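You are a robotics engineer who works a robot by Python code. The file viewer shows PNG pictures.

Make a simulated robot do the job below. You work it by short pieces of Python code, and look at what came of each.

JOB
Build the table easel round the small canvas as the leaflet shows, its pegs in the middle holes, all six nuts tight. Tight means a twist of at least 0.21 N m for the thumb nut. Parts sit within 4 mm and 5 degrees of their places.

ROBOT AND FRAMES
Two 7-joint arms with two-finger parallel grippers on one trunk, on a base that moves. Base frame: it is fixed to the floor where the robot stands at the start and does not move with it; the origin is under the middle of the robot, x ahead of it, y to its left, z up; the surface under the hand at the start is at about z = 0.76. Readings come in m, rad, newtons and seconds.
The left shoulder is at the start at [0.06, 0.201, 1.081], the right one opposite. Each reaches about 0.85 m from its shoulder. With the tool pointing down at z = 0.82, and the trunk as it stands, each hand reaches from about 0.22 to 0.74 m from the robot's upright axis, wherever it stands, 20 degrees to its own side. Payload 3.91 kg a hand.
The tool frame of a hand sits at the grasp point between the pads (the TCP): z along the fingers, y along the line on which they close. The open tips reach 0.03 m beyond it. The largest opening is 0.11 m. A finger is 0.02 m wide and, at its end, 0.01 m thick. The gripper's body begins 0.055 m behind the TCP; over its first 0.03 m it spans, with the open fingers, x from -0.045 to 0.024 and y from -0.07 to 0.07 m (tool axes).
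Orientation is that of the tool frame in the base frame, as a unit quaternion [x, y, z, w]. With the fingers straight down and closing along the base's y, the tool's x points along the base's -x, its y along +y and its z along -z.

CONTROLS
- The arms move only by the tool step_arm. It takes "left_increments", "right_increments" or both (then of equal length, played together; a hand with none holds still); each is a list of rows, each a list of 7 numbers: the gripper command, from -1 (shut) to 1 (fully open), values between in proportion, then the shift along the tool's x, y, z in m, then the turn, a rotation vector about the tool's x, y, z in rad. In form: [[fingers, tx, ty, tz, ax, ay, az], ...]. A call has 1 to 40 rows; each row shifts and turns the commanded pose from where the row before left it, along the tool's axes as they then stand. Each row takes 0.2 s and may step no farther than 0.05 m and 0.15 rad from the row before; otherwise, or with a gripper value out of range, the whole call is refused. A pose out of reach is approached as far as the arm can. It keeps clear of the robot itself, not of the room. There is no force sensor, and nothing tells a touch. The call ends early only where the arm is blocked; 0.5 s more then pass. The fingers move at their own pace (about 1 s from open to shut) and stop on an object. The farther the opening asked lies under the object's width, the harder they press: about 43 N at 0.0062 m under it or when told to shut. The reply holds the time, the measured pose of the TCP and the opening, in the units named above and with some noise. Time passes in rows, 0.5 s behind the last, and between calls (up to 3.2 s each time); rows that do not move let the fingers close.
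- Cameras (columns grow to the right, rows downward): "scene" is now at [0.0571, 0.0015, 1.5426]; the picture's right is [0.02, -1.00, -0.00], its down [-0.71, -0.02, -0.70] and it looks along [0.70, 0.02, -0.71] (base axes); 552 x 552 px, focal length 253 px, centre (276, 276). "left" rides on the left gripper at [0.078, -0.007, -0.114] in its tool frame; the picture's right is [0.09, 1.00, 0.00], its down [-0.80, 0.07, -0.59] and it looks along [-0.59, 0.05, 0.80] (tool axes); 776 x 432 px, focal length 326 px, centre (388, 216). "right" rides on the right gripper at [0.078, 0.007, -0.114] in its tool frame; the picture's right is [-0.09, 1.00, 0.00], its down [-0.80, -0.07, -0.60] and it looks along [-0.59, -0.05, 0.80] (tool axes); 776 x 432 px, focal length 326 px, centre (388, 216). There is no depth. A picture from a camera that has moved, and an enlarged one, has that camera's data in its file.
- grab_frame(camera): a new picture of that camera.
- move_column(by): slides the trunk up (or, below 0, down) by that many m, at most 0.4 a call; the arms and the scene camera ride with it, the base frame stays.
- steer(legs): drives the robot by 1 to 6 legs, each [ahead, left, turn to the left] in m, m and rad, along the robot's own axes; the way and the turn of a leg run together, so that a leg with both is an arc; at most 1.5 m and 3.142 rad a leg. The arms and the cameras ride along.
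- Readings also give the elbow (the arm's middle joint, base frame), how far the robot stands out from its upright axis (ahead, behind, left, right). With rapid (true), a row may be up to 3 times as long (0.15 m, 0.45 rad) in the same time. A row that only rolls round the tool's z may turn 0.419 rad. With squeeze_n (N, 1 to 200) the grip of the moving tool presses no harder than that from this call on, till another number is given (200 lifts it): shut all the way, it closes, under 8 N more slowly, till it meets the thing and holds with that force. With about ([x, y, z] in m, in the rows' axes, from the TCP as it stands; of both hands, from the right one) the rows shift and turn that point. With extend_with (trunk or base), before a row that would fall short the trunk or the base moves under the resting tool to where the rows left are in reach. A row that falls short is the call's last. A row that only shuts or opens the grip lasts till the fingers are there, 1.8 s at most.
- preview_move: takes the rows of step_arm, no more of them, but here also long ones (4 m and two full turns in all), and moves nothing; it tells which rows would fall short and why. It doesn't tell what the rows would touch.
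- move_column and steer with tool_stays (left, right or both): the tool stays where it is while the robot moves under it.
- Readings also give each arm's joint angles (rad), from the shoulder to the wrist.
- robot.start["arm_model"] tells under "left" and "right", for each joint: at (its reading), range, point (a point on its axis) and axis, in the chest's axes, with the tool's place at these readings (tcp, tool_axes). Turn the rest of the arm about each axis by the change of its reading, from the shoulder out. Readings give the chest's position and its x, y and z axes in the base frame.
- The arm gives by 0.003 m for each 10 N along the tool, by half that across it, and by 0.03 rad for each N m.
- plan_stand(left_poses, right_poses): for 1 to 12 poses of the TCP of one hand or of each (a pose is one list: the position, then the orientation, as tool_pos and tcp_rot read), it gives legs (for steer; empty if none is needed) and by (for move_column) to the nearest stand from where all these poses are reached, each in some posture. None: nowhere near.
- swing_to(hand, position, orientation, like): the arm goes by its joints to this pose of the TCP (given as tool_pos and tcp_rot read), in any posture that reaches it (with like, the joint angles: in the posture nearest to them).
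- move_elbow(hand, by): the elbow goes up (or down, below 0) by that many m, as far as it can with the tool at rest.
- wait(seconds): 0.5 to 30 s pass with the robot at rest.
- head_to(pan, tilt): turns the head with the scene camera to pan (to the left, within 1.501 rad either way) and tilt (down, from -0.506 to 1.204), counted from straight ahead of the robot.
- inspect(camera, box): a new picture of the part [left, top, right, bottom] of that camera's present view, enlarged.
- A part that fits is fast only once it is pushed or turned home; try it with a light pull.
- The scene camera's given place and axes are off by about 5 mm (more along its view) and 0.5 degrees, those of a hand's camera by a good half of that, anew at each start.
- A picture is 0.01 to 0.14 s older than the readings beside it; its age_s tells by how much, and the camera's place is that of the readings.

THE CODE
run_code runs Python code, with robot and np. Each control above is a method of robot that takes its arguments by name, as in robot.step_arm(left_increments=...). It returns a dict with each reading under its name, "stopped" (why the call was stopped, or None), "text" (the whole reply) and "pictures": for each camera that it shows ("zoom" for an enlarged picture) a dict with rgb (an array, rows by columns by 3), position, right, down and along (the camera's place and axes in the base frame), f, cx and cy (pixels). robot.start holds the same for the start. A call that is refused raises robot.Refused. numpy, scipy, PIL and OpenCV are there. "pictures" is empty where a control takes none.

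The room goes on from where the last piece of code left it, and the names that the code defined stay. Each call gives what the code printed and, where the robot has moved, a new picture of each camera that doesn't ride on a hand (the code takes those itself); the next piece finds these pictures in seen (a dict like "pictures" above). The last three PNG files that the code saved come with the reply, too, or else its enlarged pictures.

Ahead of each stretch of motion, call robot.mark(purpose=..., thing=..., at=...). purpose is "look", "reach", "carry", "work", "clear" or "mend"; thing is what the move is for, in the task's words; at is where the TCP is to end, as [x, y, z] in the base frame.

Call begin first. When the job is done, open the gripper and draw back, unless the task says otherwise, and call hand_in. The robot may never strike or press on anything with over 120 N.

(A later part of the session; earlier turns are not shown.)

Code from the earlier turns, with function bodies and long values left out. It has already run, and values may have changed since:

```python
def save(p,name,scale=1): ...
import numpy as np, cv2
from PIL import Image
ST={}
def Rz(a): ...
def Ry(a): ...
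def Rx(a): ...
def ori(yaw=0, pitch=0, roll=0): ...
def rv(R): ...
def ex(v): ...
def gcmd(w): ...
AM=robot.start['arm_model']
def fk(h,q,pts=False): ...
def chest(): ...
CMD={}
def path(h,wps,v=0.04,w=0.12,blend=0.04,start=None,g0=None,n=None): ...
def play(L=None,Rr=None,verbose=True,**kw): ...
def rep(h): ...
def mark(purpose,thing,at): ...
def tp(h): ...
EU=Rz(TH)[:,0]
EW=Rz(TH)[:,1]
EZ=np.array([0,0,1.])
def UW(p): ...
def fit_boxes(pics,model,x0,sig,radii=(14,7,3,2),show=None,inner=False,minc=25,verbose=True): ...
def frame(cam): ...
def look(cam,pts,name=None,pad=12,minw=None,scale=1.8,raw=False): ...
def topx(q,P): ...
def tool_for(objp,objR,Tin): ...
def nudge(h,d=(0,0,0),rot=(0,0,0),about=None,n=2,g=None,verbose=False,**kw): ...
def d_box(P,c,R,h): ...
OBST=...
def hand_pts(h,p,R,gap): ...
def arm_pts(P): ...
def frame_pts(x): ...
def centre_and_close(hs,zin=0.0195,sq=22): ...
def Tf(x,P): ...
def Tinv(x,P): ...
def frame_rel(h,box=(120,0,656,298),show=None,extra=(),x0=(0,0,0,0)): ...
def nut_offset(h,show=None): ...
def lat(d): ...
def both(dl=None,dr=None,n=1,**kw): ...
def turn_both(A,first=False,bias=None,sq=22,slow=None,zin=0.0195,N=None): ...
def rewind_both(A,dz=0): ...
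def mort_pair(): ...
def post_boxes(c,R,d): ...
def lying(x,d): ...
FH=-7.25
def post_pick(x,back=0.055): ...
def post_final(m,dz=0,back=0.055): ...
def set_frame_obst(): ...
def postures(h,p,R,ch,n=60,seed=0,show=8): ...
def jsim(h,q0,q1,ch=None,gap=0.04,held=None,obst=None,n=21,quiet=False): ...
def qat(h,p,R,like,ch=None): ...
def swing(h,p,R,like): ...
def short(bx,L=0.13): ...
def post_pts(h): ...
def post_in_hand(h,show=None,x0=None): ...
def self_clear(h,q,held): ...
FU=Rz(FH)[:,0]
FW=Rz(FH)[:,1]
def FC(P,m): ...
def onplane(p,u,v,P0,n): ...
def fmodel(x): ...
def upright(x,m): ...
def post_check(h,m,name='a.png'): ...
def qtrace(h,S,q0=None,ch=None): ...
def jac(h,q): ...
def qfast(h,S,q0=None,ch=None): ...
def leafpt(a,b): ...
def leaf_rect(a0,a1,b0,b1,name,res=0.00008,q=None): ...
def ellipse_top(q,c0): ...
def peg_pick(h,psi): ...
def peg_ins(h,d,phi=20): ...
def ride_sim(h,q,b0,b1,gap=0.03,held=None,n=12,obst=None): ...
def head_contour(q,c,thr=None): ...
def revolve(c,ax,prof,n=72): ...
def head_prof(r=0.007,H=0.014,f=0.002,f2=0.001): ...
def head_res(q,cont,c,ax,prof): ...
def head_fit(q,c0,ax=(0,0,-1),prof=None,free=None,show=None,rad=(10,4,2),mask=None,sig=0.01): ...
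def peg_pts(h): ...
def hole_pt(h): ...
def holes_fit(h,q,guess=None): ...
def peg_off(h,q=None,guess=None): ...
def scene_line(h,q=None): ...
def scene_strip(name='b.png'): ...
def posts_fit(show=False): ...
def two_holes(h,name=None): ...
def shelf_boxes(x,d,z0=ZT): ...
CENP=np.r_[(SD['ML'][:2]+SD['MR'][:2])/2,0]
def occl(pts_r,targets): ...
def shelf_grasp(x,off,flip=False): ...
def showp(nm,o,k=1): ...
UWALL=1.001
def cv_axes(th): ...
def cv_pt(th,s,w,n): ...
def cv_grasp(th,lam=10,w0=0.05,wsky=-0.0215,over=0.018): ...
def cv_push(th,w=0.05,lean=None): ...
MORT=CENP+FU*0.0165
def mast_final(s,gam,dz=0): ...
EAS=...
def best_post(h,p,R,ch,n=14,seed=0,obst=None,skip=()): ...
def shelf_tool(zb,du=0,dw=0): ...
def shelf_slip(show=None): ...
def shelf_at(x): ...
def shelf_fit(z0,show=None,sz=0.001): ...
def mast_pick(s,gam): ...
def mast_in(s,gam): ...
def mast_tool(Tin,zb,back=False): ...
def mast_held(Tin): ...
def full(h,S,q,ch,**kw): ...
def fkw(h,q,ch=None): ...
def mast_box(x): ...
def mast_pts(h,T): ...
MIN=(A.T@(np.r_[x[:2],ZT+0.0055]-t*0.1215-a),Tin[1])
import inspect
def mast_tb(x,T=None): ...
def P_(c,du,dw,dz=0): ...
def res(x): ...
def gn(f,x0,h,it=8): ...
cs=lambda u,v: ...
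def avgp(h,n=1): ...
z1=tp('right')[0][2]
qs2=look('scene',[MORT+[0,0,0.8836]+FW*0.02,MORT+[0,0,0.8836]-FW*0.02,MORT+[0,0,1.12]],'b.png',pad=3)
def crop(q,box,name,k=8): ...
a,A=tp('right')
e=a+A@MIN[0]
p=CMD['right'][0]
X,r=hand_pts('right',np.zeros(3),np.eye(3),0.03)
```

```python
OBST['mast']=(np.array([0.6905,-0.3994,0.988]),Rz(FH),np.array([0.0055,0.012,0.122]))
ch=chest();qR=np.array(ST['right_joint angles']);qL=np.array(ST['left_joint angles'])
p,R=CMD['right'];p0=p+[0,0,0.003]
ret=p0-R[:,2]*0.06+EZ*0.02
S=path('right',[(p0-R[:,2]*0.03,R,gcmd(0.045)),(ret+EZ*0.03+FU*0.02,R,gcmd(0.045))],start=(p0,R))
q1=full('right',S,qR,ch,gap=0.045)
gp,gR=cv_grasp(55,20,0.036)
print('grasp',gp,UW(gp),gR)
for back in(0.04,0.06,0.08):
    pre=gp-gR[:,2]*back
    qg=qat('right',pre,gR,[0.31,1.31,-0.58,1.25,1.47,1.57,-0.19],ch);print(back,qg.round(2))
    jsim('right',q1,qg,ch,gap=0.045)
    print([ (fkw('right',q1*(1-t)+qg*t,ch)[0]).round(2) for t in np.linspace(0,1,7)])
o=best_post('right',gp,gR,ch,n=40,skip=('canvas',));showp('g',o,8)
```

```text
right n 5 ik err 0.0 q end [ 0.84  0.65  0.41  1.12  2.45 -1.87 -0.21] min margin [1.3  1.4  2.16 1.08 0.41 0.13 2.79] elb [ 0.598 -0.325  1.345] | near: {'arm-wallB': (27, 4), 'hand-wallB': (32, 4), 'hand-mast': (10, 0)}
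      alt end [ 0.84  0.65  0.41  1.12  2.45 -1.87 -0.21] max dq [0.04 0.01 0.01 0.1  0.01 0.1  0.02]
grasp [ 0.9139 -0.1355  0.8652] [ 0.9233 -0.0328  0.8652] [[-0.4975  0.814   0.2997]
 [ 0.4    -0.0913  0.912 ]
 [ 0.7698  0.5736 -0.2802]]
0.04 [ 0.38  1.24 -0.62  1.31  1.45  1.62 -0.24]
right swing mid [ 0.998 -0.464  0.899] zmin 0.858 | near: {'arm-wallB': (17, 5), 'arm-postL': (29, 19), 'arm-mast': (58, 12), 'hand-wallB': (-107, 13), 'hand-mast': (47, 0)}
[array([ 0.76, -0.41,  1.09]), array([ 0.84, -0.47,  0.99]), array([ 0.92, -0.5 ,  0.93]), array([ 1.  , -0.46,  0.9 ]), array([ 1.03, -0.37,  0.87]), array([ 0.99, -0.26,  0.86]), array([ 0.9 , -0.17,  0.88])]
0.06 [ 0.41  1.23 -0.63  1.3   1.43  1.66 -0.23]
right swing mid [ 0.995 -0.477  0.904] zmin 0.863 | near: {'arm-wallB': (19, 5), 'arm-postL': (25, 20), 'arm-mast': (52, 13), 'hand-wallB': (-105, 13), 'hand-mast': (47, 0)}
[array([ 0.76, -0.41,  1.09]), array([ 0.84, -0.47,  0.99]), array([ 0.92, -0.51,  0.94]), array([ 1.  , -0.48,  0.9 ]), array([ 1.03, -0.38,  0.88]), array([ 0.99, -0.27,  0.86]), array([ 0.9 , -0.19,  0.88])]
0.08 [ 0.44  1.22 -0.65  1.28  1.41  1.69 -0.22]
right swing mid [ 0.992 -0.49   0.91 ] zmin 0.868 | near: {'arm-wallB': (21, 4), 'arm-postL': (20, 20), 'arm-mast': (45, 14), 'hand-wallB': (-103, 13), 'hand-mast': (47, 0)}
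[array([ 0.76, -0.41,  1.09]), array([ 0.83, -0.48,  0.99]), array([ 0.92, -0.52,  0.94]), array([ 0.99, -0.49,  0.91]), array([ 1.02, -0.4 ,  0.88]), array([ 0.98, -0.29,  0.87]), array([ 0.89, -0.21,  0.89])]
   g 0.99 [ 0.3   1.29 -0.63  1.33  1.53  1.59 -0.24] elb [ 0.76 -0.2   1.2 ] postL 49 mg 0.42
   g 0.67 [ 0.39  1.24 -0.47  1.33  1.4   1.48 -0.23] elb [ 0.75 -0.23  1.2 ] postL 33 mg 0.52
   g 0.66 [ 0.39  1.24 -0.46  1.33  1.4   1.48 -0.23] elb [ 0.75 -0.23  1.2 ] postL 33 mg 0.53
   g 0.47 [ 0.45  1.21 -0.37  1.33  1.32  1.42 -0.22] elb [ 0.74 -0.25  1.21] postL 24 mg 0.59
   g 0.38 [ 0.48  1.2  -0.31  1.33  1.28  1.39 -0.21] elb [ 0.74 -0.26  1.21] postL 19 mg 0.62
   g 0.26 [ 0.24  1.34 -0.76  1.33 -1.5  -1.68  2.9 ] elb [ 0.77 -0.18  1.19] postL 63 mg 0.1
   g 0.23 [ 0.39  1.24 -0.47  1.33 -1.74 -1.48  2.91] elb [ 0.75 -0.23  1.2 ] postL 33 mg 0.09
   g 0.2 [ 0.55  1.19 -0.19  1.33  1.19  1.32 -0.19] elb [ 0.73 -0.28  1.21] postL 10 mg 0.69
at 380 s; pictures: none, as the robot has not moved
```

```python
import time
from scipy.optimize import minimize
def clear_q(h,q,ch,gap=0.045,ob=None,held=None):
    c,Cm=ch;p,R,P=fk(h,q,True);p=Cm@p+c;R=Cm@R;P=P@Cm.T+c
    Xa,ra=arm_pts(P);Xh,rh=hand_pts(h,p,R,gap);X=np.vstack([Xa,Xh]);r=np.r_[ra,rh]
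    if held is not None: X=np.vstack([X,p+np.array(held)[:,:3]@R.T]);r=np.r_[r,np.array(held)[:,3]]
    return min(float((d_box(X,*b)-r).min()) for b in (ob or OBST).values()),p,R,P
OB2={k:OBST[k] for k in('wallB','table','postL','postR','mast','shelf2','fr0','fr1','fr2','fr3')}
def seg_eval(h,qa,qb,ch,n=7,**kw):
    o=[clear_q(h,qa*(1-t)+qb*t,ch,**kw) for t in np.linspace(0,1,n)];T=np.array([x[1] for x in o]);d=T[-1]-T[0];L=np.linalg.norm(d);t=np.clip((T-T[0])@d/L**2,0,1)
    return np.array([x[0] for x in o]),np.linalg.norm(T-T[0]-t[:,None]*d,axis=1).max(),min(T[0,2],T[-1,2])-T[:,2].min(),np.linalg.norm(np.diff(T,axis=0),axis=1).sum()
pre=gp-gR[:,2]*0.045;qg=qat('right',pre,gR,[0.3,1.29,-0.63,1.33,1.53,1.59,-0.24],ch)
rg=np.array(AM['right']['range']);print(rg.round(2).tolist(),qg.round(2))
def cost(qm):
    a=seg_eval('right',q1,qm,ch,ob=OB2);b=seg_eval('right',qm,qg,ch,n=9,ob=OB2)
    cl=np.r_[a[0][1:],b[0][:-1]]
    return 300*np.sum(np.clip(0.045-cl,0,None)**2)*10+a[3]+b[3]+0.15*(np.abs(qm-q1).sum()+np.abs(qg-qm).sum())+200*sum(np.clip(x[1]-0.15,0,None)**2+np.clip(x[2]-0.03,0,None)**2 for x in(a,b))+100*np.sum(np.clip(np.abs(qm-rg.mean(1))-(rg[:,1]-rg[:,0])/2+0.15,0,None)**2)
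t0=time.time();rs=np.random.RandomState(0);best=[]
for i in range(250):
    qm=np.array([rs.uniform(0,1.4),rs.uniform(0.3,1.5),rs.uniform(-1.2,0.5),rs.uniform(1,2.2),rs.uniform(1,2.6),rs.uniform(-1,1),-0.2]);best.append((cost(qm),qm))
    if time.time()-t0>20: break
best.sort(key=lambda x:x[0]);print(len(best),time.time()-t0)
for c_,qm in best[:3]: print(round(c_,2),qm.round(2))
```

```text
[[-2.25, 2.25], [-1.47, 2.06], [-2.57, 2.57], [0.03, 2.65], [-2.86, 2.86], [-2.01, 2.01], [-3.0, 3.0]] [ 0.36  1.26 -0.67  1.31  1.48  1.66 -0.24]
250 2.8500654697418213
13.21 [ 0.15  0.77 -0.82  1.82  1.16 -0.21 -0.2 ]
13.94 [ 0.08  0.82 -0.67  1.84  1.6  -0.64 -0.2 ]
16.75 [ 0.29  0.71 -0.05  2.06  1.87 -0.43 -0.2 ]
at 380 s; pictures: none, as the robot has not moved
```

```python
outs=[]
for c_,qm in best[:3]:
    r_=minimize(lambda x:cost(np.r_[x,-0.2]),qm[:6],method='Nelder-Mead',options=dict(maxfev=700,xatol=0.01,fatol=0.002));qm=np.r_[r_.x,-0.2];outs.append((r_.fun,qm))
    a=seg_eval('right',q1,qm,ch,ob=OB2);b=seg_eval('right',qm,qg,ch,n=9,ob=OB2);cl,p_,R_,P_w=clear_q('right',qm,ch,ob=OB2)
    print(round(r_.fun,2),qm.round(2),'tcp',p_.round(2),'z',R_[:,2].round(2),'elb',P_w[3].round(2));print('   ',(a[0]*1000).round(),np.round(a[1:],3));print('   ',(b[0]*1000).round(),np.round(b[1:],3))
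```

```text
7.12 [ 0.07  0.89 -0.97  1.73  1.39 -0.33 -0.2 ] tcp [ 0.79 -0.52  0.97] z [ 0.08 -0.81 -0.58] elb [ 0.71 -0.17  1.34]
    [27. 26. 27. 37. 58. 53. 35.] [0.013 0.    0.193]
    [35. 41. 45. 44. 33. 27. 32. 36. 32.] [0.097 0.052 0.441]
2.82 [ 0.09  0.13 -0.61  2.09  0.43 -0.93 -0.2 ] tcp [ 0.8  -0.48  1.22] z [ 0.55 -0.83 -0.03] elb [ 0.5  -0.21  1.46]
    [27. 41. 49. 74. 95. 88. 54.] [0.074 0.    0.288]
    [54. 44. 44. 46. 49. 46. 43. 39. 32.] [0.11  0.008 0.536]
2.63 [ 0.02  0.13 -0.01  2.5   0.97 -1.02 -0.2 ] tcp [ 0.79 -0.23  1.1 ] z [ 0.69 -0.56 -0.46] elb [ 0.5  -0.21  1.46]
    [27. 37. 44. 60. 53. 45. 55.] [0.044 0.    0.209]
    [55. 64. 77. 63. 54. 50. 43. 39. 32.] [0.01  0.004 0.279]
at 380 s; pictures: none, as the robot has not moved
```

```python
c,Cm=ch
body={'chest':(c+Cm@[0,0,-0.15],Cm,np.array([0.18,0.13,0.13])),'head':(c+Cm@[-0.05,0,0.25],Cm,np.array([0.13,0.09,0.32]))}
def infl(b,m): return (b[0],b[1],b[2]+m)
OB2={k:OBST[k] for k in('wallB','table','shelf2','leaflet','prop','fr0','fr1','fr2','fr3')}
OB2.update({k:infl(OBST[k],0.01) for k in('postL','postR','mast')});OB2.update(body)
print(clear_q('right',q1,ch,ob=body)[0],clear_q('right',qg,ch,ob=body)[0])
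_c=clear_q
def clear_q2(h,q,ch,gap=0.045,ob=None,held=None):
    c,Cm=ch;p,R,P=fk(h,q,True);p=Cm@p+c;R=Cm@R;P=P@Cm.T+c
    Xa,ra=arm_pts(P);Xh,rh=hand_pts(h,p,R,gap);X=np.vstack([Xa[7:],Xh]);r=np.r_[ra[7:],rh]
    if held is not None: X=np.vstack([X,p+np.array(held)[:,:3]@R.T]);r=np.r_[r,np.array(held)[:,3]]
    return min(float((d_box(X,*b)-r).min()) for b in (ob or OBST).values()),p,R,P
clear_q=clear_q2
outs2=[]
for x0 in([0.02,0.13,-0.01,2.4,0.97,-1.02],[0.09,0.13,-0.61,2.09,0.43,-0.93],[0.3,0.1,0.1,2.3,1.5,-0.5]):
    r_=minimize(lambda x:cost(np.r_[x,-0.2]),x0,method='Nelder-Mead',options=dict(maxfev=600,xatol=0.01,fatol=0.002,initial_simplex=np.vstack([x0,np.array(x0)+0.15*np.eye(6)])));qm=np.r_[r_.x,-0.2];outs2.append((r_.fun,qm))
    a=seg_eval('right',q1,qm,ch,ob=OB2);b=seg_eval('right',qm,qg,ch,n=9,ob=OB2);cl,p_,R_,P_w=clear_q('right',qm,ch,ob=OB2)
    print(round(r_.fun,2),qm.round(2),'tcp',p_.round(2),'z',R_[:,2].round(2),'elb',P_w[3].round(2),'wr',P_w[5].round(2));print('   ',(a[0]*1000).round(),np.round(a[1:],3));print('   ',(b[0]*1000).round(),np.round(b[1:],3))
```

```text
0.005946998596925726 0.00595011201296175
3.31 [-0.57  0.06 -0.68  2.51  0.68 -0.97 -0.2 ] tcp [ 0.8  -0.23  1.15] z [ 0.81 -0.5  -0.3 ] elb [ 0.47 -0.2   1.46] wr [ 0.64 -0.13  1.21]
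    [27. 33. 46. 71. 73. 56. 49.] [0.091 0.    0.282]
    [49. 44. 50. 56. 50. 55. 43. 38. 16.] [0.03  0.    0.307]
3.44 [-0.09 -0.42 -0.59  2.3   0.24 -0.5  -0.2 ] tcp [ 0.77 -0.37  1.26] z [ 0.86 -0.5  -0.12] elb [ 0.32 -0.22  1.43] wr [ 0.59 -0.27  1.29]
    [ 27.  41.  62.  97. 140. 126.  75.] [0.138 0.    0.411]
    [75. 58. 45. 43. 55. 48. 44. 34. 16.] [0.057 0.    0.473]
3.43 [-0.39 -0.24 -0.55  2.5   0.54 -0.77 -0.2 ] tcp [ 0.8  -0.25  1.2 ] z [ 0.9  -0.37 -0.24] elb [ 0.38 -0.25  1.44] wr [ 0.61 -0.17  1.24]
    [ 27.  35.  53.  86. 109.  89.  60.] [0.126 0.    0.35 ]
    [60. 46. 44. 50. 44. 50. 41. 36. 16.] [0.032 0.    0.353]
at 380 s; pictures: none, as the robot has not moved
```

```python
def cv_in(th,gp,gR,wsky=-0.0215):
    """canvas in the tool: centre, axes (x along the long side toward s+, y toward the sky, z picture normal)"""
    e,nn=cv_axes(th);c=cv_pt(th,0.084,wsky+0.069,0.008);Rc=np.array([e,-EW,nn]).T
    if np.linalg.det(Rc)<0: Rc[:,0]*=-1
    return gR.T@(c-gp),gR.T@Rc
CIN=cv_in(55,gp,gR);print(CIN)
def cv_held(T,r=0.008):
    return [tuple(T[0]+T[1]@[a,b,0])+(r,) for a in np.linspace(-0.076,0.076,9) for b in np.linspace(-0.061,0.061,7)]
def cv_tool(T,zb,du=0.002,dw=0):
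    Rc=np.array([np.cross(EZ,-FU),EZ,-FU]).T
    return tool_for(CENP+FU*du+FW*dw+[0,0,zb+0.069],Rc,T)
fc=cv_tool(CIN,0.8836);print(fc, rv(fc[1]@ori(83,20).T))
CH=cv_held(CIN)
qgr=qat('right',gp,gR,[0.25,1.32,-0.75,1.33,1.6,1.65,-0.24],ch);print(qgr.round(2))
print('rot',np.degrees(np.linalg.norm(rv(fc[1]@gR.T))),rv(fc[1]@gR.T))
o=best_post('right',fc[0],fc[1],ch,n=60,skip=('canvas',));showp('fin',o,10)
```

```text
(array([-0.0102, -0.    ,  0.0892]), array([[ 0.9397, -0.342 ,  0.    ],
       [ 0.    ,  0.    ,  1.    ],
       [-0.342 , -0.9397,  0.    ]]))
(array([ 0.6703, -0.4367,  1.0329]), array([[-0.1186, -0.992 ,  0.0432],
       [-0.9322,  0.1262,  0.3393],
       [-0.342 ,  0.    , -0.9397]])) [ 0.      0.     -0.0044]
[ 0.25  1.33 -0.73  1.33  1.61  1.66 -0.24]
rot 154.86055132703135 [-0.8066 -1.7843  1.8631]
   fin 1.2 [ 1.41  0.37  0.42  1.54 -0.1   1.22 -2.38] elb [ 0.48 -0.32  1.4 ] postR 72 mg 0.62
   fin 1.2 [ 1.65  0.43  0.77  1.54 -0.26  1.25 -2.25] elb [ 0.45 -0.34  1.38] postR 72 mg 0.6
   fin 1.2 [ 1.4   0.37  0.41  1.54 -0.1   1.22 -2.38] elb [ 0.48 -0.32  1.4 ] postR 72 mg 0.62
   fin 1.2 [ 1.62  0.42  0.72  1.54 -0.24  1.24 -2.27] elb [ 0.46 -0.33  1.39] postR 72 mg 0.63
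   fin 1.2 [ 1.1   0.34  0.    1.54  0.06  1.22 -2.51] elb [ 0.51 -0.3   1.41] postR 72 mg 0.49
   fin 1.2 [ 1.11  0.34  0.02  1.54  0.05  1.22 -2.5 ] elb [ 0.51 -0.3   1.41] postR 72 mg 0.5
   fin 1.2 [ 1.52  0.39  0.57  1.54 -0.17  1.23 -2.33] elb [ 0.47 -0.33  1.39] postR 72 mg 0.67
   fin 1.17 [ 0.24  0.81 -1.49  1.54 -2.27 -1.54  0.02] elb [ 0.69 -0.22  1.34] postR 72 mg 0.47
   fin 1.17 [ 0.26  0.7  -1.34  1.54 -2.4  -1.45  0.1 ] elb [ 0.67 -0.23  1.37] postR 72 mg 0.47
   fin 1.17 [ 1.02  0.35 -0.1   1.54  0.09  1.22 -2.54] elb [ 0.52 -0.3   1.41] postR 72 mg 0.47
at 380 s; pictures: none, as the robot has not moved
```

```python
def cvR(nhead,tilt=0,roll=0):
    """tool orientation for canvas upright with picture normal at heading nhead (deg, base), leaned back by tilt, turned in its plane by roll"""
    n=Rz(nhead)[:,0];Rc=np.array([np.cross(EZ,n),EZ,n]).T@Rx(-tilt)@Rz(roll);return Rc@CIN[1].T
def cvP(c,R): return np.array(c)-R@CIN[0],R
def self_min(h,Q,held):
    return round(1000*min(self_clear(h,q,held) for q in Q))
OBc={k:v for k,v in OBST.items() if k!='canvas'}
_cv=OBST.pop('canvas')
w1=(gp+EZ*0.03-EU*0.015,gR)
A_=[w1,cvP((0.86,-0.10,0.93),cvR(35,25,-35)),cvP((0.76,-0.16,0.99),cvR(90,0,0)),cvP((0.63,-0.22,1.0),cvR(130)),cvP((0.61,-0.33,0.99),cvR(165)),(fc[0]-FU*0.035+EZ*0.025,fc[1])]
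print([np.degrees(np.linalg.norm(rv(a[1]@b[1].T))).round() for a,b in zip(A_[1:],A_)])
for nm,n,t,r_ in [('a',20,20,40),('b',20,20,-40),('c',0,35,90),('d',0,35,-90)]:
    print(nm,np.degrees(np.linalg.norm(rv(cvR(n,t,r_)@gR.T))).round())
print(np.degrees(np.linalg.norm(rv(cvR(180+FH)@fc[1].T))))
```

```text
[np.float64(108.0), np.float64(75.0), np.float64(40.0), np.float64(35.0), np.float64(8.0)]
a 46.0
b 120.0
c 6.0
d 176.0
1.434450776617245e-14
at 380 s; pictures: none, as the robot has not moved
```

```python
RR=lambda t:ex(t*rv(fc[1]@gR.T))@gR
endA=(fc[0]-FU*0.035+EZ*0.025,fc[1])
A_=[w1,cvP((0.86,-0.09,0.94),RR(0.25)),cvP((0.77,-0.16,1.0),cvR(85,0,15)),cvP((0.63,-0.21,1.01),cvR(125)),cvP((0.61,-0.33,0.99),cvR(165)),endA]
B_=[w1,cvP((0.86,-0.09,0.97),RR(0.25)),cvP((0.78,-0.18,1.15),RR(0.55)),cvP((0.67,-0.30,1.22),RR(0.85)),cvP((0.635,-0.39,1.15),RR(1)),endA]
for Wp in(A_,B_):
    S=path('right',Wp,start=(gp,gR),w=0.11)
    qe=full('right',S,qgr,ch,gap=0.015,held=CH,obst=body)
    Q,E=qfast('right',S,qgr,ch);print('self',self_min('right',Q,CH),'max q4',Q[:,3].max().round(2))
    print(Q[::3].round(2))
OBST['canvas']=_cv
```

```text
right n 36 ik err 0.0 q end [-1.4  -0.31 -2.4   1.6  -0.16  1.27 -2.38] min margin [0.8  0.75 0.02 0.27 1.26 0.2  0.57] elb [ 0.443 -0.306  1.41 ] | near: {'arm-chest': (6, 0), 'arm-head': (-43, 23), 'hand-wallB': (39, 0), 'hand-postR': (6, 35), 'hand-mast': (21, 33), 'held-wallB': (8, 0), 'held-table': (12, 0), 'held-postR': (18, 35), 'held-postL': (18, 35), 'held-shelf2': (15, 35), 'held-mast': (37, 35)}
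      alt end [-1.68 -0.26 -2.76  1.6  -0.04  1.26 -2.48] max dq [0.13 0.1  0.18 0.13 0.07 0.08 0.2 ]
self 135 max q4 2.38
[[ 0.25  1.33 -0.73  1.33  1.61  1.66 -0.24]
 [ 0.2   1.22 -0.78  1.45  1.52  1.72 -0.36]
 [ 0.16  1.12 -0.86  1.46  1.35  1.79 -0.6 ]
 [ 0.05  1.   -0.97  1.53  1.18  1.77 -0.81]
 [-0.22  0.86 -1.16  1.71  1.04  1.55 -0.86]
 [-0.57  0.77 -1.4   1.87  0.89  1.32 -0.85]
 [-0.95  0.79 -1.67  2.02  0.76  1.13 -0.8 ]
 [-1.23  0.76 -1.91  2.19  0.66  0.98 -0.98]
 [-1.48  0.57 -2.34  2.35  0.54  0.91 -1.48]
 [-1.61  0.44 -2.77  2.35  0.43  1.   -2.02]
 [-1.61  0.19 -2.8   2.14  0.27  1.06 -2.27]
 [-1.62 -0.04 -2.79  1.88  0.09  1.16 -2.46]
 [-1.68 -0.26 -2.76  1.6  -0.04  1.26 -2.48]]
right n 32 ik err 0.0049 q end [ 1.72  0.31  0.72  1.6  -0.16  1.27 -2.38] min margin [0.47 0.76 1.52 1.05 1.26 0.02 0.57] elb [ 0.445 -0.305  1.411] | near: {'arm-chest': (6, 19), 'arm-head': (43, 19), 'hand-wallB': (39, 0), 'hand-postR': (6, 31), 'hand-mast': (27, 31), 'held-leaflet': (34, 9), 'held-wallB': (8, 0), 'held-table': (13, 0), 'held-postR': (18, 31), 'held-postL': (15, 25), 'held-shelf2': (15, 31), 'held-mast': (37, 31)}
      alt end [ 0.36  0.41 -1.07  1.6   0.43  1.34 -2.88] max dq [0.08 0.08 0.03 0.08 0.08 0.1  0.18]
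self 130 max q4 1.6
[[ 0.25  1.33 -0.73  1.33  1.61  1.66 -0.24]
 [ 0.19  1.2  -0.79  1.46  1.52  1.72 -0.36]
 [ 0.13  1.07 -0.88  1.48  1.33  1.81 -0.58]
 [ 0.06  0.92 -0.97  1.49  1.12  1.87 -0.8 ]
 [-0.01  0.73 -1.05  1.43  0.9   1.96 -0.98]
 [-0.08  0.55 -1.09  1.32  0.69  2.04 -1.16]
 [-0.12  0.39 -1.1   1.27  0.47  2.06 -1.43]
 [-0.15  0.21 -1.09  1.23  0.26  2.04 -1.72]
 [-0.11  0.09 -1.09  1.23  0.11  1.96 -2.09]
 [ 0.1   0.14 -1.14  1.34  0.18  1.72 -2.59]
 [ 0.29  0.33 -1.11  1.56  0.36  1.42 -2.82]]
at 380 s; pictures: none, as the robot has not moved
```

```python
_cv=OBST.pop('canvas')
V={'B2':[w1,cvP((0.86,-0.09,0.95),RR(0.22)),cvP((0.79,-0.16,1.08),cvR(75,0,25)),cvP((0.72,-0.27,1.20),cvR(115,0,10)),cvP((0.645,-0.38,1.19),cvR(155,0,0)),cvP((0.635,-0.392,1.08),RR(1)),endA],
'B3':[w1,cvP((0.86,-0.09,0.95),RR(0.22)),cvP((0.78,-0.16,1.03),cvR(80,0,10)),cvP((0.70,-0.21,1.10),cvR(135,0,-10)),cvP((0.615,-0.29,1.08),cvR(165,0,-10)),cvP((0.62,-0.38,1.02),RR(1)),endA],
'B4':[w1,cvP((0.86,-0.09,0.95),RR(0.22)),cvP((0.80,-0.17,1.06),cvR(80,0,15)),cvP((0.73,-0.25,1.19),cvR(125,0,10)),cvP((0.64,-0.34,1.185),cvR(160,0,0)),endA]}
for k,Wp in V.items():
    S=path('right',Wp,start=(gp,gR),w=0.115);print(k)
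    qe=full('right',S,qgr,ch,gap=0.015,held=CH,obst=body)
    Q,E=qfast('right',S,qgr,ch);print('self',self_min('right',Q,CH),'max',Q.max(0).round(2),'min',Q.min(0).round(2),'elb y max',E[:,1].max().round(2))
OBST['canvas']=_cv
```

```text
B2
right n 37 ik err 0.0 q end [-1.5  -0.29 -2.53  1.6  -0.12  1.27 -2.42] min margin [0.74 0.76 0.02 0.93 1.26 0.2  0.56] elb [ 0.453 -0.301  1.414] | near: {'arm-chest': (6, 0), 'arm-head': (-18, 21), 'hand-wallB': (39, 0), 'hand-postR': (6, 36), 'hand-mast': (27, 36), 'held-leaflet': (23, 12), 'held-wallB': (8, 0), 'held-table': (13, 0), 'held-postR': (18, 36), 'held-postL': (-2, 30), 'held-shelf2': (15, 36), 'held-mast': (34, 29)}
      alt end [-1.66 -0.26 -2.74  1.6  -0.05  1.26 -2.47] max dq [0.13 0.07 0.12 0.06 0.08 0.11 0.15]
self 146 max [ 0.25  1.33 -0.73  1.72  1.61  1.81 -0.24] min [-1.66 -0.26 -2.75  1.33 -0.05  1.26 -2.48] elb y max 0.01
B3
right n 37 ik err 0.0 q end [-1.48 -0.29 -2.5   1.6  -0.13  1.27 -2.41] min margin [0.7  0.75 0.02 0.49 1.26 0.2  0.48] elb [ 0.451 -0.302  1.413] | near: {'arm-chest': (6, 0), 'arm-head': (-52, 21), 'hand-wallB': (39, 0), 'hand-postR': (6, 36), 'hand-postL': (40, 28), 'hand-mast': (27, 36), 'held-leaflet': (40, 13), 'held-wallB': (8, 0), 'held-table': (12, 0), 'held-postR': (18, 36), 'held-postL': (18, 36), 'held-shelf2': (15, 36), 'held-mast': (37, 36)}
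      alt end [-1.76 -0.25 -2.87  1.6  -0.02  1.26 -2.5 ] max dq [0.15 0.09 0.11 0.06 0.08 0.08 0.15]
self 146 max [ 0.25  1.33 -0.73  2.17  1.61  1.81 -0.24] min [-1.76 -0.25 -2.9   1.33 -0.02  1.   -2.53] elb y max 0.05
B4
right n 37 ik err 0.0 q end [-1.49 -0.29 -2.52  1.6  -0.12  1.27 -2.41] min margin [0.75 0.76 0.02 0.79 1.26 0.2  0.59] elb [ 0.453 -0.301  1.414] | near: {'arm-chest': (6, 0), 'arm-head': (-27, 21), 'hand-wallB': (39, 0), 'hand-postR': (6, 36), 'hand-mast': (27, 36), 'held-leaflet': (40, 12), 'held-wallB': (8, 0), 'held-table': (13, 0), 'held-postR': (18, 36), 'held-postL': (7, 30), 'held-shelf2': (15, 36), 'held-mast': (37, 36)}
      alt end [-1.64 -0.27 -2.72  1.6  -0.06  1.26 -2.47] max dq [0.13 0.09 0.1  0.06 0.07 0.1  0.16]
self 146 max [ 0.25  1.33 -0.73  1.87  1.61  1.81 -0.24] min [-1.64 -0.27 -2.73  1.33 -0.06  1.24 -2.47] elb y max 0.03
at 380 s; pictures: none, as the robot has not moved
```

```python
from scipy.spatial.transform import Rotation as Rot
def stack_ob(ob):
    return np.array([b[0] for b in ob]),np.array([b[1] for b in ob]),np.array([b[2] for b in ob])
def dmin(X,r,OBs):
    C_,R_,H_=OBs;L=np.abs(np.einsum('bnj,bjk->bnk',X[None]-C_[:,None],R_))-H_[:,None]
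    d=np.linalg.norm(np.clip(L,0,None),axis=2)+np.minimum(L.max(2),0)-r[None];return d.min(1)
def path_cost(h,S,q0,ch,OBs,held,gap,need=0.035,ends=(0.008,0.008),mg=0.25,ramp=4,verbose=False,bodyneed=0.05):
    c,Cm=ch;rg=np.array(AM[h]['range']);q=np.array(q0,float);Hx,Hr=hand_pts(h,np.zeros(3),np.eye(3),gap)
    if held is not None: Hx=np.vstack([Hx,np.array(held)[:,:3]]);Hr=np.r_[Hr,np.array(held)[:,3]]
    BD=stack_ob([(c+Cm@[0,0,-0.15],Cm,np.array([0.18,0.13,0.13])),(c+Cm@[-0.05,0,0.25],Cm,np.array([0.13,0.09,0.32]))])
    cost=0;N=len(S);Wt=np.array([1,1,1,.3,.3,.3]);log=[]
    for i,(p_,R_,g_) in enumerate(S):
        pl=Cm.T@(p_-c);Rl=Cm.T@R_;qp=q
        for it in range(2):
            x,R,J,P=jac(h,q);e=np.r_[pl-x,rv(Rl@R.T)];Jw=J*Wt[:,None];q=q+Jw.T@np.linalg.solve(Jw@Jw.T+1e-5*np.eye(6),e*Wt)
        Xa,ra=arm_pts(P@Cm.T+c);X=np.vstack([Xa,p_+Hx@R_.T]);r=np.r_[ra,Hr]
        nd=min(need,ends[0]+(need-ends[0])*i/ramp,ends[1]+(need-ends[1])*(N-1-i)/ramp)
        d=dmin(X,r,OBs);db=dmin(X[7:],r[7:],BD).min();m=np.minimum(q-rg[:,0],rg[:,1]-q).min()
        cost+=np.sum(np.clip(nd-d,0,None)**2)*2e4+max(bodyneed-db,0)**2*1e4+max(mg-m,0)**2*200+np.sum((q-qp)**2)*8+np.sum((e*Wt)**2)*1e4
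        log.append((d.min(),db,m))
    if verbose: print('n',N,'clear',(np.array(log)[:,0]*1000).round().astype(int),'body',(np.array(log)[:,1].min()*1000).round(),'margin',np.array(log)[:,2].min().round(2),'q end',q.round(2))
    path_cost.q=q
    return cost+0.5*N
def opt_path(h,start,q0,ch,head,mids,tail,OBs,held,gap,T=40,sig=1.0,w=0.115,seed=0,**kw):
    rs=np.random.RandomState(seed);mids=[(np.array(m[0]),m[1]) for m in mids]
    f=lambda M,v=False:path_cost(h,path(h,head+M+tail,start=start,w=w),q0,ch,OBs,held,gap,verbose=v,**kw)
    b=f(mids);t0=time.time();n=0;b0=b
    while time.time()-t0<T:
        n+=1;s=sig*np.exp(rs.uniform(-1.8,0.3));k=rs.rand(len(mids))<0.5;k[rs.randint(len(mids))]=True;dp=rs.randn(3)*0.025*s;dr=rs.randn(3)*0.15*s;same=rs.rand()<0.5;mode=rs.randint(3)
        M=[(m[0]+(mode!=1)*(dp if same else rs.randn(3)*0.025*s),ex((mode!=0)*(dr if same else rs.randn(3)*0.15*s)+1e-9)@m[1]) if kk else m for m,kk in zip(mids,k)]
        c_=f(M)
        if c_<b: b,mids=c_,M
    print('evals',n,'cost',round(b0,1),'->',round(b,1));f(mids,True);return mids
OBs=stack_ob([v for k,v in OBST.items() if k in('leaflet','prop','wallB','table','postL','postR','mast','shelf2','pegML','holder','clamp')])
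qgr2=qat('right',gp,gR,[0.3,1.29,-0.63,1.33,1.53,1.59,-0.24],ch)
MB=opt_path('right',(gp,gR),qgr2,ch,[w1],B_[1:-1],[endA],OBs,CH,0.015,T=25)
MA=opt_path('right',(gp,gR),qgr2,ch,[w1],A_[1:-1],[endA],OBs,CH,0.015,T=25)
```

```text
evals 156 cost 204.5 -> 22.9
n 32 clear [ 8 16 25 30 35 41 47 52 49 58 40 42 56 76 76 70 58 48 41 36 36 38 37 35 51 62 56 42 32 24 11  6] body 124.0 margin 0.24 q end [-1.04 -0.69 -1.63  1.6  -0.66  1.45 -1.96]
evals 153 cost 1353.1 -> 34.9
n 36 clear [ 8 15 21 25 28 32 37 42 44 45 47 52 42 35 37 48 61 72 59 48 37 29 28 24 30 34 45 45 51 63 58 48 32 17  8  6] body 45.0 margin 0.26 q end [-1.28 -0.36 -2.22  1.6  -0.24  1.29 -2.31]
at 380 s; pictures: none, as the robot has not moved
```

```python
S=path('right',[w1]+MB+[endA],start=(gp,gR),w=0.115);Q,E=qfast('right',S,qgr2,ch)
for i in range(0,len(S),3): print(S[i][0].round(2),S[i][1][:,2].round(2),Q[i+1].round(2),E[i].round(2))
# left
ps,Rs=cv_push(0);st=(ps-EU*0.04,Rs)
print('left start',st[0],UW(st[0]))
SL=path('left',[((0.80,0,0.95),Rs,-1),(st[0]+EZ*0.03,Rs,-1),(st[0],Rs,-1)])
qL1=full('left',SL,qL,ch,gap=0.0)
SP=[cv_push(th)+(-1,) for th in np.linspace(0,55,12)]
qL2=full('left',SP,qL1,ch,gap=0.0)
def both_d(qa,qb,ga=0.0,gb=0.045,ch=None,held=None):
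    c,Cm=ch or chest();o=[]
    for h,q,g in(('left',qa,ga),('right',qb,gb)):
        p,R,P=fk(h,q,True);p=Cm@p+c;R=Cm@R;P=P@Cm.T+c;Xa,ra=arm_pts(P);Xh,rh=hand_pts(h,p,R,g);o.append((np.vstack([Xa,Xh]),np.r_[ra,rh]))
    return float((np.linalg.norm(o[0][0][:,None]-o[1][0][None],axis=2)-o[0][1][:,None]-o[1][1][None]).min())
qm=outs2[0][1]
print('arms',[round(1000*both_d(qL1,q1*(1-t)+qm*t)) for t in np.linspace(0,1,5)],[round(1000*both_d(qL1,qm*(1-t)+qg*t)) for t in np.linspace(0,1,5)])
QL,_=qfast('left',SP,qL1,ch);print([round(1000*both_d(q_,qg)) for q_ in QL],round(1000*both_d(QL[-1],qgr2)))
```

```text
[ 0.91 -0.14  0.87] [ 0.3   0.91 -0.28] [ 0.29  1.26 -0.64  1.37  1.52  1.59 -0.25] [ 0.76 -0.2   1.21]
[ 0.88 -0.14  0.92] [ 0.2   0.89 -0.41] [ 0.16  1.1  -0.74  1.54  1.39  1.57 -0.41] [ 0.75 -0.18  1.27]
[ 0.85 -0.14  0.96] [ 0.1   0.8  -0.59] [-0.01  0.95 -0.88  1.66  1.21  1.48 -0.59] [ 0.73 -0.15  1.33]
[ 0.82 -0.17  1.03] [ 0.09  0.72 -0.69] [-0.15  0.72 -1.04  1.75  1.01  1.45 -0.71] [ 0.67 -0.14  1.39]
[ 0.79 -0.23  1.13] [ 0.14  0.67 -0.73] [-0.26  0.44 -1.21  1.7   0.78  1.54 -0.74] [ 0.59 -0.16  1.44]
[ 0.75 -0.28  1.2 ] [ 0.16  0.63 -0.76] [-0.35  0.22 -1.3   1.56  0.57  1.68 -0.79] [ 0.52 -0.18  1.46]
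[ 0.7  -0.29  1.2 ] [-0.02  0.59 -0.81] [-0.37  0.14 -1.29  1.57  0.32  1.74 -1.05] [ 0.5  -0.19  1.46]
[ 0.64 -0.31  1.19] [-0.17  0.48 -0.86] [-0.49 -0.05 -1.25  1.64 -0.03  1.74 -1.2 ] [ 0.44 -0.22  1.46]
[ 0.57 -0.38  1.19] [-0.14  0.36 -0.92] [-0.47 -0.32 -1.21  1.6  -0.37  1.77 -1.51] [ 0.36 -0.26  1.43]
[ 0.58 -0.42  1.14] [-0.05  0.32 -0.95] [-0.73 -0.47 -1.44  1.6  -0.5   1.61 -1.78] [ 0.35 -0.3   1.39]
[ 0.63 -0.43  1.07] [ 0.04  0.34 -0.94] [-1.01 -0.66 -1.62  1.6  -0.64  1.46 -1.94] [ 0.35 -0.36  1.33]
left start [ 0.7884 -0.0381  0.7926] [0.7877 0.05   0.7926]
left n 15 ik err 0.0 q end [-0.48  1.57  0.32  1.13 -0.69  0.96 -0.62] min margin [1.77 0.49 2.03 1.03 2.17 0.52 2.  ] elb [0.732 0.176 1.198] | near: {'hand-leaflet': (41, 9), 'hand-prop': (27, 11), 'hand-table': (3, 14), 'hand-canvas': (12, 14)}
      alt end [-0.47  1.57  0.33  1.13 -0.7   0.96 -0.62] max dq [0.04 0.11 0.02 0.07 0.03 0.06 0.07]
left n 12 ik err 0.0 q end [-0.61  1.27  0.21  1.22 -0.86  0.84 -0.47] min margin [1.64 0.43 2.23 0.89 2.01 0.94 2.27] elb [0.696 0.18  1.3  ] | near: {'hand-table': (3, 0), 'hand-canvas': (-11, 0)}
      alt end [-0.61  1.27  0.21  1.22 -0.86  0.84 -0.47] max dq [0.02 0.07 0.02 0.2  0.02 0.11 0.11]
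arms [228, 228, 199, 142, 111] [111, 68, 48, 74, 81]
[81, 65, 69, 73, 78, 86, 95, 97, 95, 92, 92, 91, 89] 67
at 380 s; pictures: none, as the robot has not moved
```

```python
p,R=CMD['right'];p0=p+[0,0,0.003]
mark('clear','mast',ret+EZ*0.03+FU*0.02)
play(None,[(p0,R,-1),(p0,R,gcmd(0.045))],verbose=False)
qs4=look('scene',[MORT+[0,0,0.8836]+FW*0.02,MORT+[0,0,0.8836]-FW*0.02,MORT+[0,0,1.12]],'b.png',pad=3)
SR=path('right',[(p0-R[:,2]*0.03,R,gcmd(0.045)),(ret+EZ*0.03+FU*0.02,R,gcmd(0.045))],n=6)
r=play(None,SR)
qs5=look('scene',[MORT+[0,0,0.8836]+FW*0.02,MORT+[0,0,0.8836]-FW*0.02,MORT+[0,0,1.12]],'a.png',pad=3)
```

```text
right pos [ 0.7649 -0.4091  1.0865] err mm [ 1.3784 -0.8866  0.8163] rot err deg [ 0.19 -0.03 -0.14] gap 0.0448 q [ 0.84  0.64  0.4   1.12  2.46 -1.88 -0.21] elb [ 0.595 -0.325  1.348] t 383.0
at 383 s; pictures: scene, b.png, a.png
```

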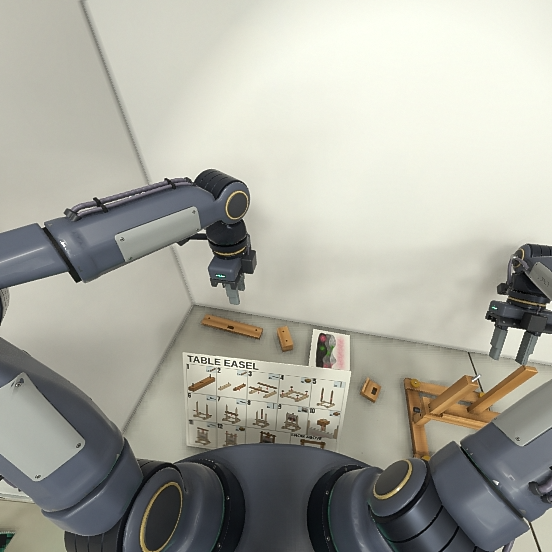

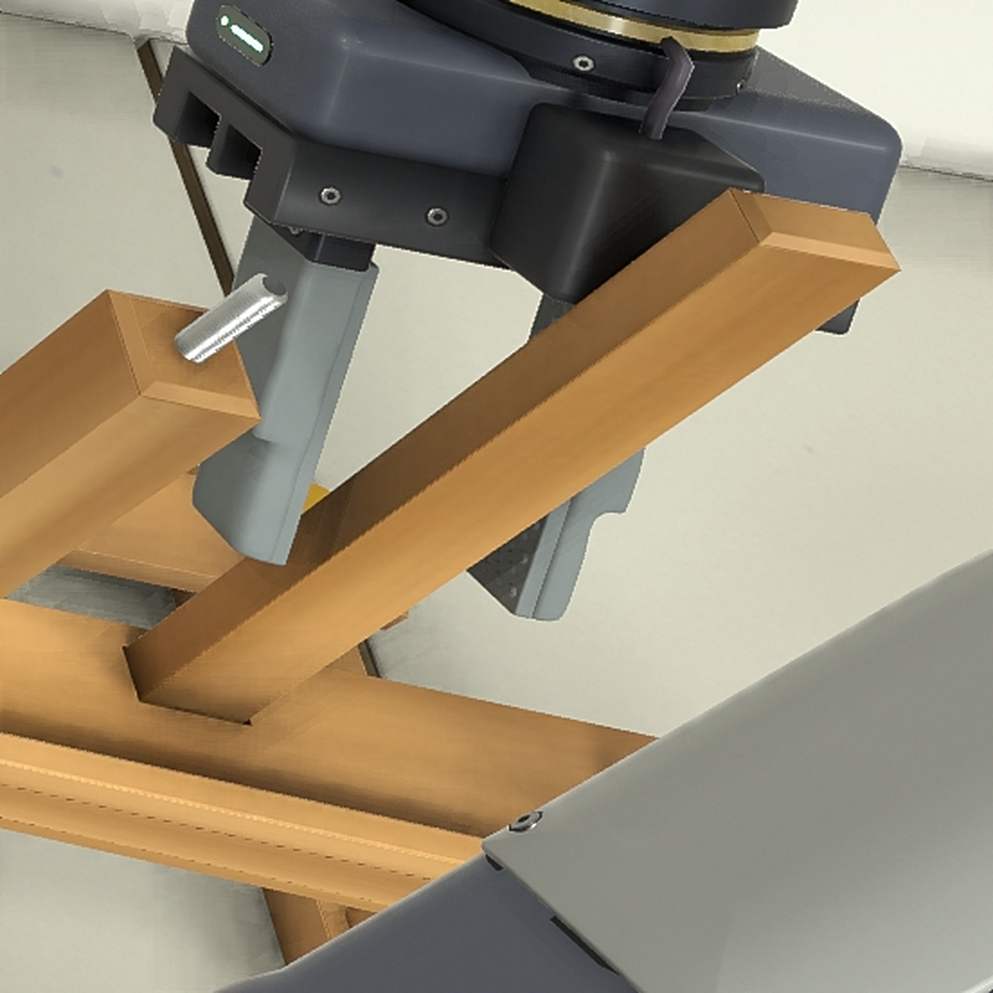

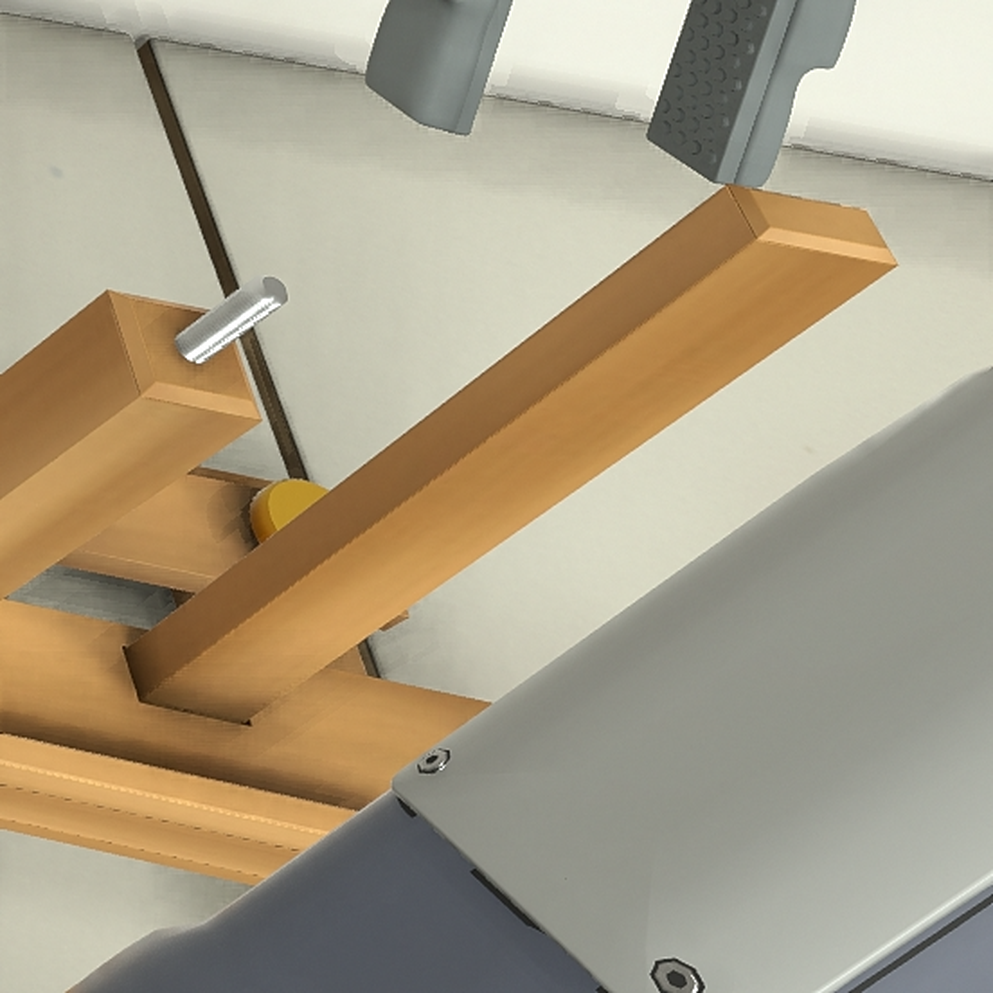

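```python
MORT2=np.array([0.6909,-0.3996,0])
def mast_at(x,z0=0.8836,top=1.108):
    """x: u,w at the shelf top, lean toward +u, toward +w (deg), yaw, top z"""
    R=Rz(FH+x[4])@Ry(x[2])@Rx(-x[3]);b=MORT2+FU*x[0]+FW*x[1]+[0,0,z0];L=top+x[5]-z0
    return [(b+R[:,2]*L/2,R,(0.011,0.024,L))]
def mast_fit(pics,x0=(0,0,0,0,0,0),show=None,sz=0.0005,radii=(30,14,7,3,2)):
    x=fit_boxes(pics,mast_at,list(x0),[0.002,0.002,3,3,1,sz],radii=radii,inner=True,show=show);print('mast u,w',(x[:2]*1000).round(2),'lean u,w',x[2:4].round(2),'yaw',x[4].round(2),'dz',(x[5]*1000).round(2));return x
def top_corners(x):
    c,R,d=mast_at(x)[0];return [c+R@[a*0.0055,b*0.012,d[2]/2] for a,b in((1,1),(-1,1),(-1,-1))]
def f1(x,q,uv,base=((124,646),(141,700),(250,723))):
    c,R,d=mast_at(x)[0];B=[c+R@[a*0.0055,b*0.012,-d[2]/2] for a,b in((1,1),(-1,1),(-1,-1))]
    return np.r_[np.ravel([topx(q,P) for P in top_corners(x)])-np.ravel(uv),(np.ravel([topx(q,P) for P in B])-np.ravel(base))/3]
x0=gn(lambda x:np.r_[f1(x,qs2,[(771,254),(797,309),(939,339)]),x[2:4]*10,x[4]],[0]*6,[1e-3,1e-3,0.2,0.2,0.5,1e-3]);print('held',(x0*[1000,1000,1,1,1,1000]).round(2))
x1=gn(lambda x:np.r_[f1(x,qs5,[(728,185),(756,239),(897,265)]),(x[5]-x0[5])/0.0001,x[4]],x0,[1e-3,1e-3,0.2,0.2,0.5,1e-3]);print('free',(x1*[1000,1000,1,1,1,1000]).round(2))
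qh=look('right',[MORT+[0,0,0.8836]+FW*0.05,MORT+[0,0,0.8836]-FW*0.05,MORT+[0,0,1.0]],'a.png',pad=35)
```

```text
held [-0.31  0.33  0.06 -0.04 -0.41  1.5 ]
free [-0.56  0.65  3.72  0.12 -0.04  1.49]
at 383 s; pictures: a.png
```

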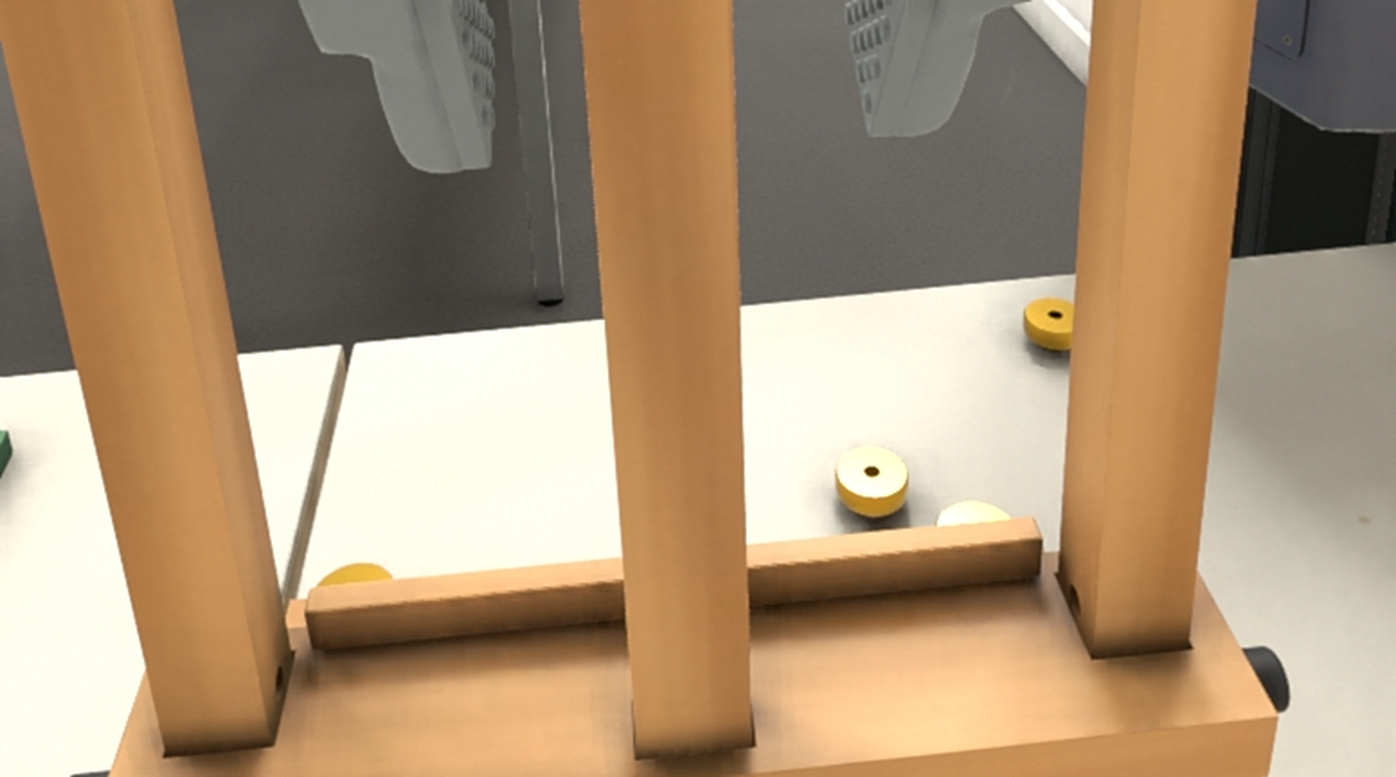

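```python
XM=x1.copy();c_,R_,d_=mast_at(XM)[0];OBST['mast']=(c_,R_,np.array(d_)/2)
OB2['mast']=infl(OBST['mast'],0.01)
q1=np.array(ST['right_joint angles']);ch=chest()
qg=qat('right',pre,gR,[0.33,1.28,-0.72,1.31,1.52,1.68,-0.24],ch)
for qm in(outs2[0][1],np.array([0.02,0.13,-0.01,2.5,0.97,-1.02,-0.2]),np.array([-0.3,0.12,-0.4,2.48,0.8,-1.0,-0.2])):
    print(qm.round(2));jsim('right',q1,qm,ch,gap=0.045);jsim('right',qm,qg,ch,gap=0.045)
    print('arms',min(both_d(np.array(ST['left_joint angles']),qm*(1-t)+qg*t,0.03) for t in np.linspace(0,1,7)),min(both_d(np.array(ST['left_joint angles']),qm*(1-t)+q1*t,0.03) for t in np.linspace(0,1,7)))
```

```text
[-0.57  0.06 -0.68  2.51  0.68 -0.97 -0.2 ]
right swing mid [ 0.801 -0.403  1.171] zmin 1.088 | near: {'arm-wallB': (27, 1), 'hand-wallB': (31, 1), 'hand-mast': (29, 3)}
right swing mid [ 0.879 -0.217  0.945] zmin 0.878 | near: {'arm-postL': (37, 20), 'hand-wallB': (38, 18), 'hand-postL': (60, 3)}
arms 0.2667684742833716 0.26676433125685206
[ 0.02  0.13 -0.01  2.5   0.97 -1.02 -0.2 ]
right swing mid [ 0.787 -0.384  1.117] zmin 1.087 | near: {'arm-wallB': (28, 0), 'hand-wallB': (32, 0), 'hand-postL': (46, 17), 'hand-mast': (26, 4)}
right swing mid [ 0.878 -0.184  0.906] zmin 0.873 | near: {'arm-postL': (37, 20), 'hand-leaflet': (51, 3), 'hand-wallB': (39, 18), 'hand-postL': (54, 1)}
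arms 0.2667684742833716 0.2667642050614982
[-0.3   0.12 -0.4   2.48  0.8  -1.   -0.2 ]
right swing mid [ 0.797 -0.399  1.143] zmin 1.088 | near: {'arm-wallB': (27, 1), 'hand-wallB': (32, 1), 'hand-postL': (57, 18), 'hand-mast': (27, 3)}
right swing mid [ 0.879 -0.207  0.92 ] zmin 0.875 | near: {'arm-postL': (37, 20), 'hand-wallB': (39, 18), 'hand-postL': (56, 1)}
arms 0.2667684742833716 0.26676433125685206
at 383 s; pictures: none, as the robot has not moved
```

```python
qm=outs2[0][1];pm,Rm=fkw('right',qm,ch)
mark('reach','canvas',gp)
r=swing('right',pm,Rm,qm)
qn=np.array(ST['right_joint angles'])
d=jsim('right',qn,qg,chest(),gap=0.045)
if np.abs(qn-qm).max()<0.25 and d>0.025 and not r['stopped']:
    r=swing('right',pre,gR,qg)
p=frame('right');save(p,'b.png',1.5)
qs6=look('scene',[MORT+[0,0,0.8836]+FW*0.02,MORT+[0,0,0.8836]-FW*0.02,MORT+[0,0,1.12]],'a.png',pad=3)
```

```text
right pos [ 0.8057 -0.234   1.1478] err mm [0.6013 0.4314 0.8538] rot err deg [-0.09  0.02 -0.26] gap 0.0448 q [-0.37  0.05 -0.48  2.51  0.69 -0.98 -0.22] elb [ 0.472 -0.207  1.462] t 386.9
right swing mid [ 0.875 -0.212  0.935] zmin 0.878 | near: {'arm-postL': (36, 20), 'hand-wallB': (40, 18), 'hand-postL': (58, 4)}
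right pos [ 0.8992 -0.1781  0.8787] err mm [-1.1697 -1.5742  0.8437] rot err deg [-0.    0.16  0.22] gap 0.0448 q [ 0.37  1.25 -0.66  1.32  1.47  1.66 -0.24] elb [ 0.755 -0.226  1.205] t 390.8
at 391 s; pictures: scene, b.png, a.png
```

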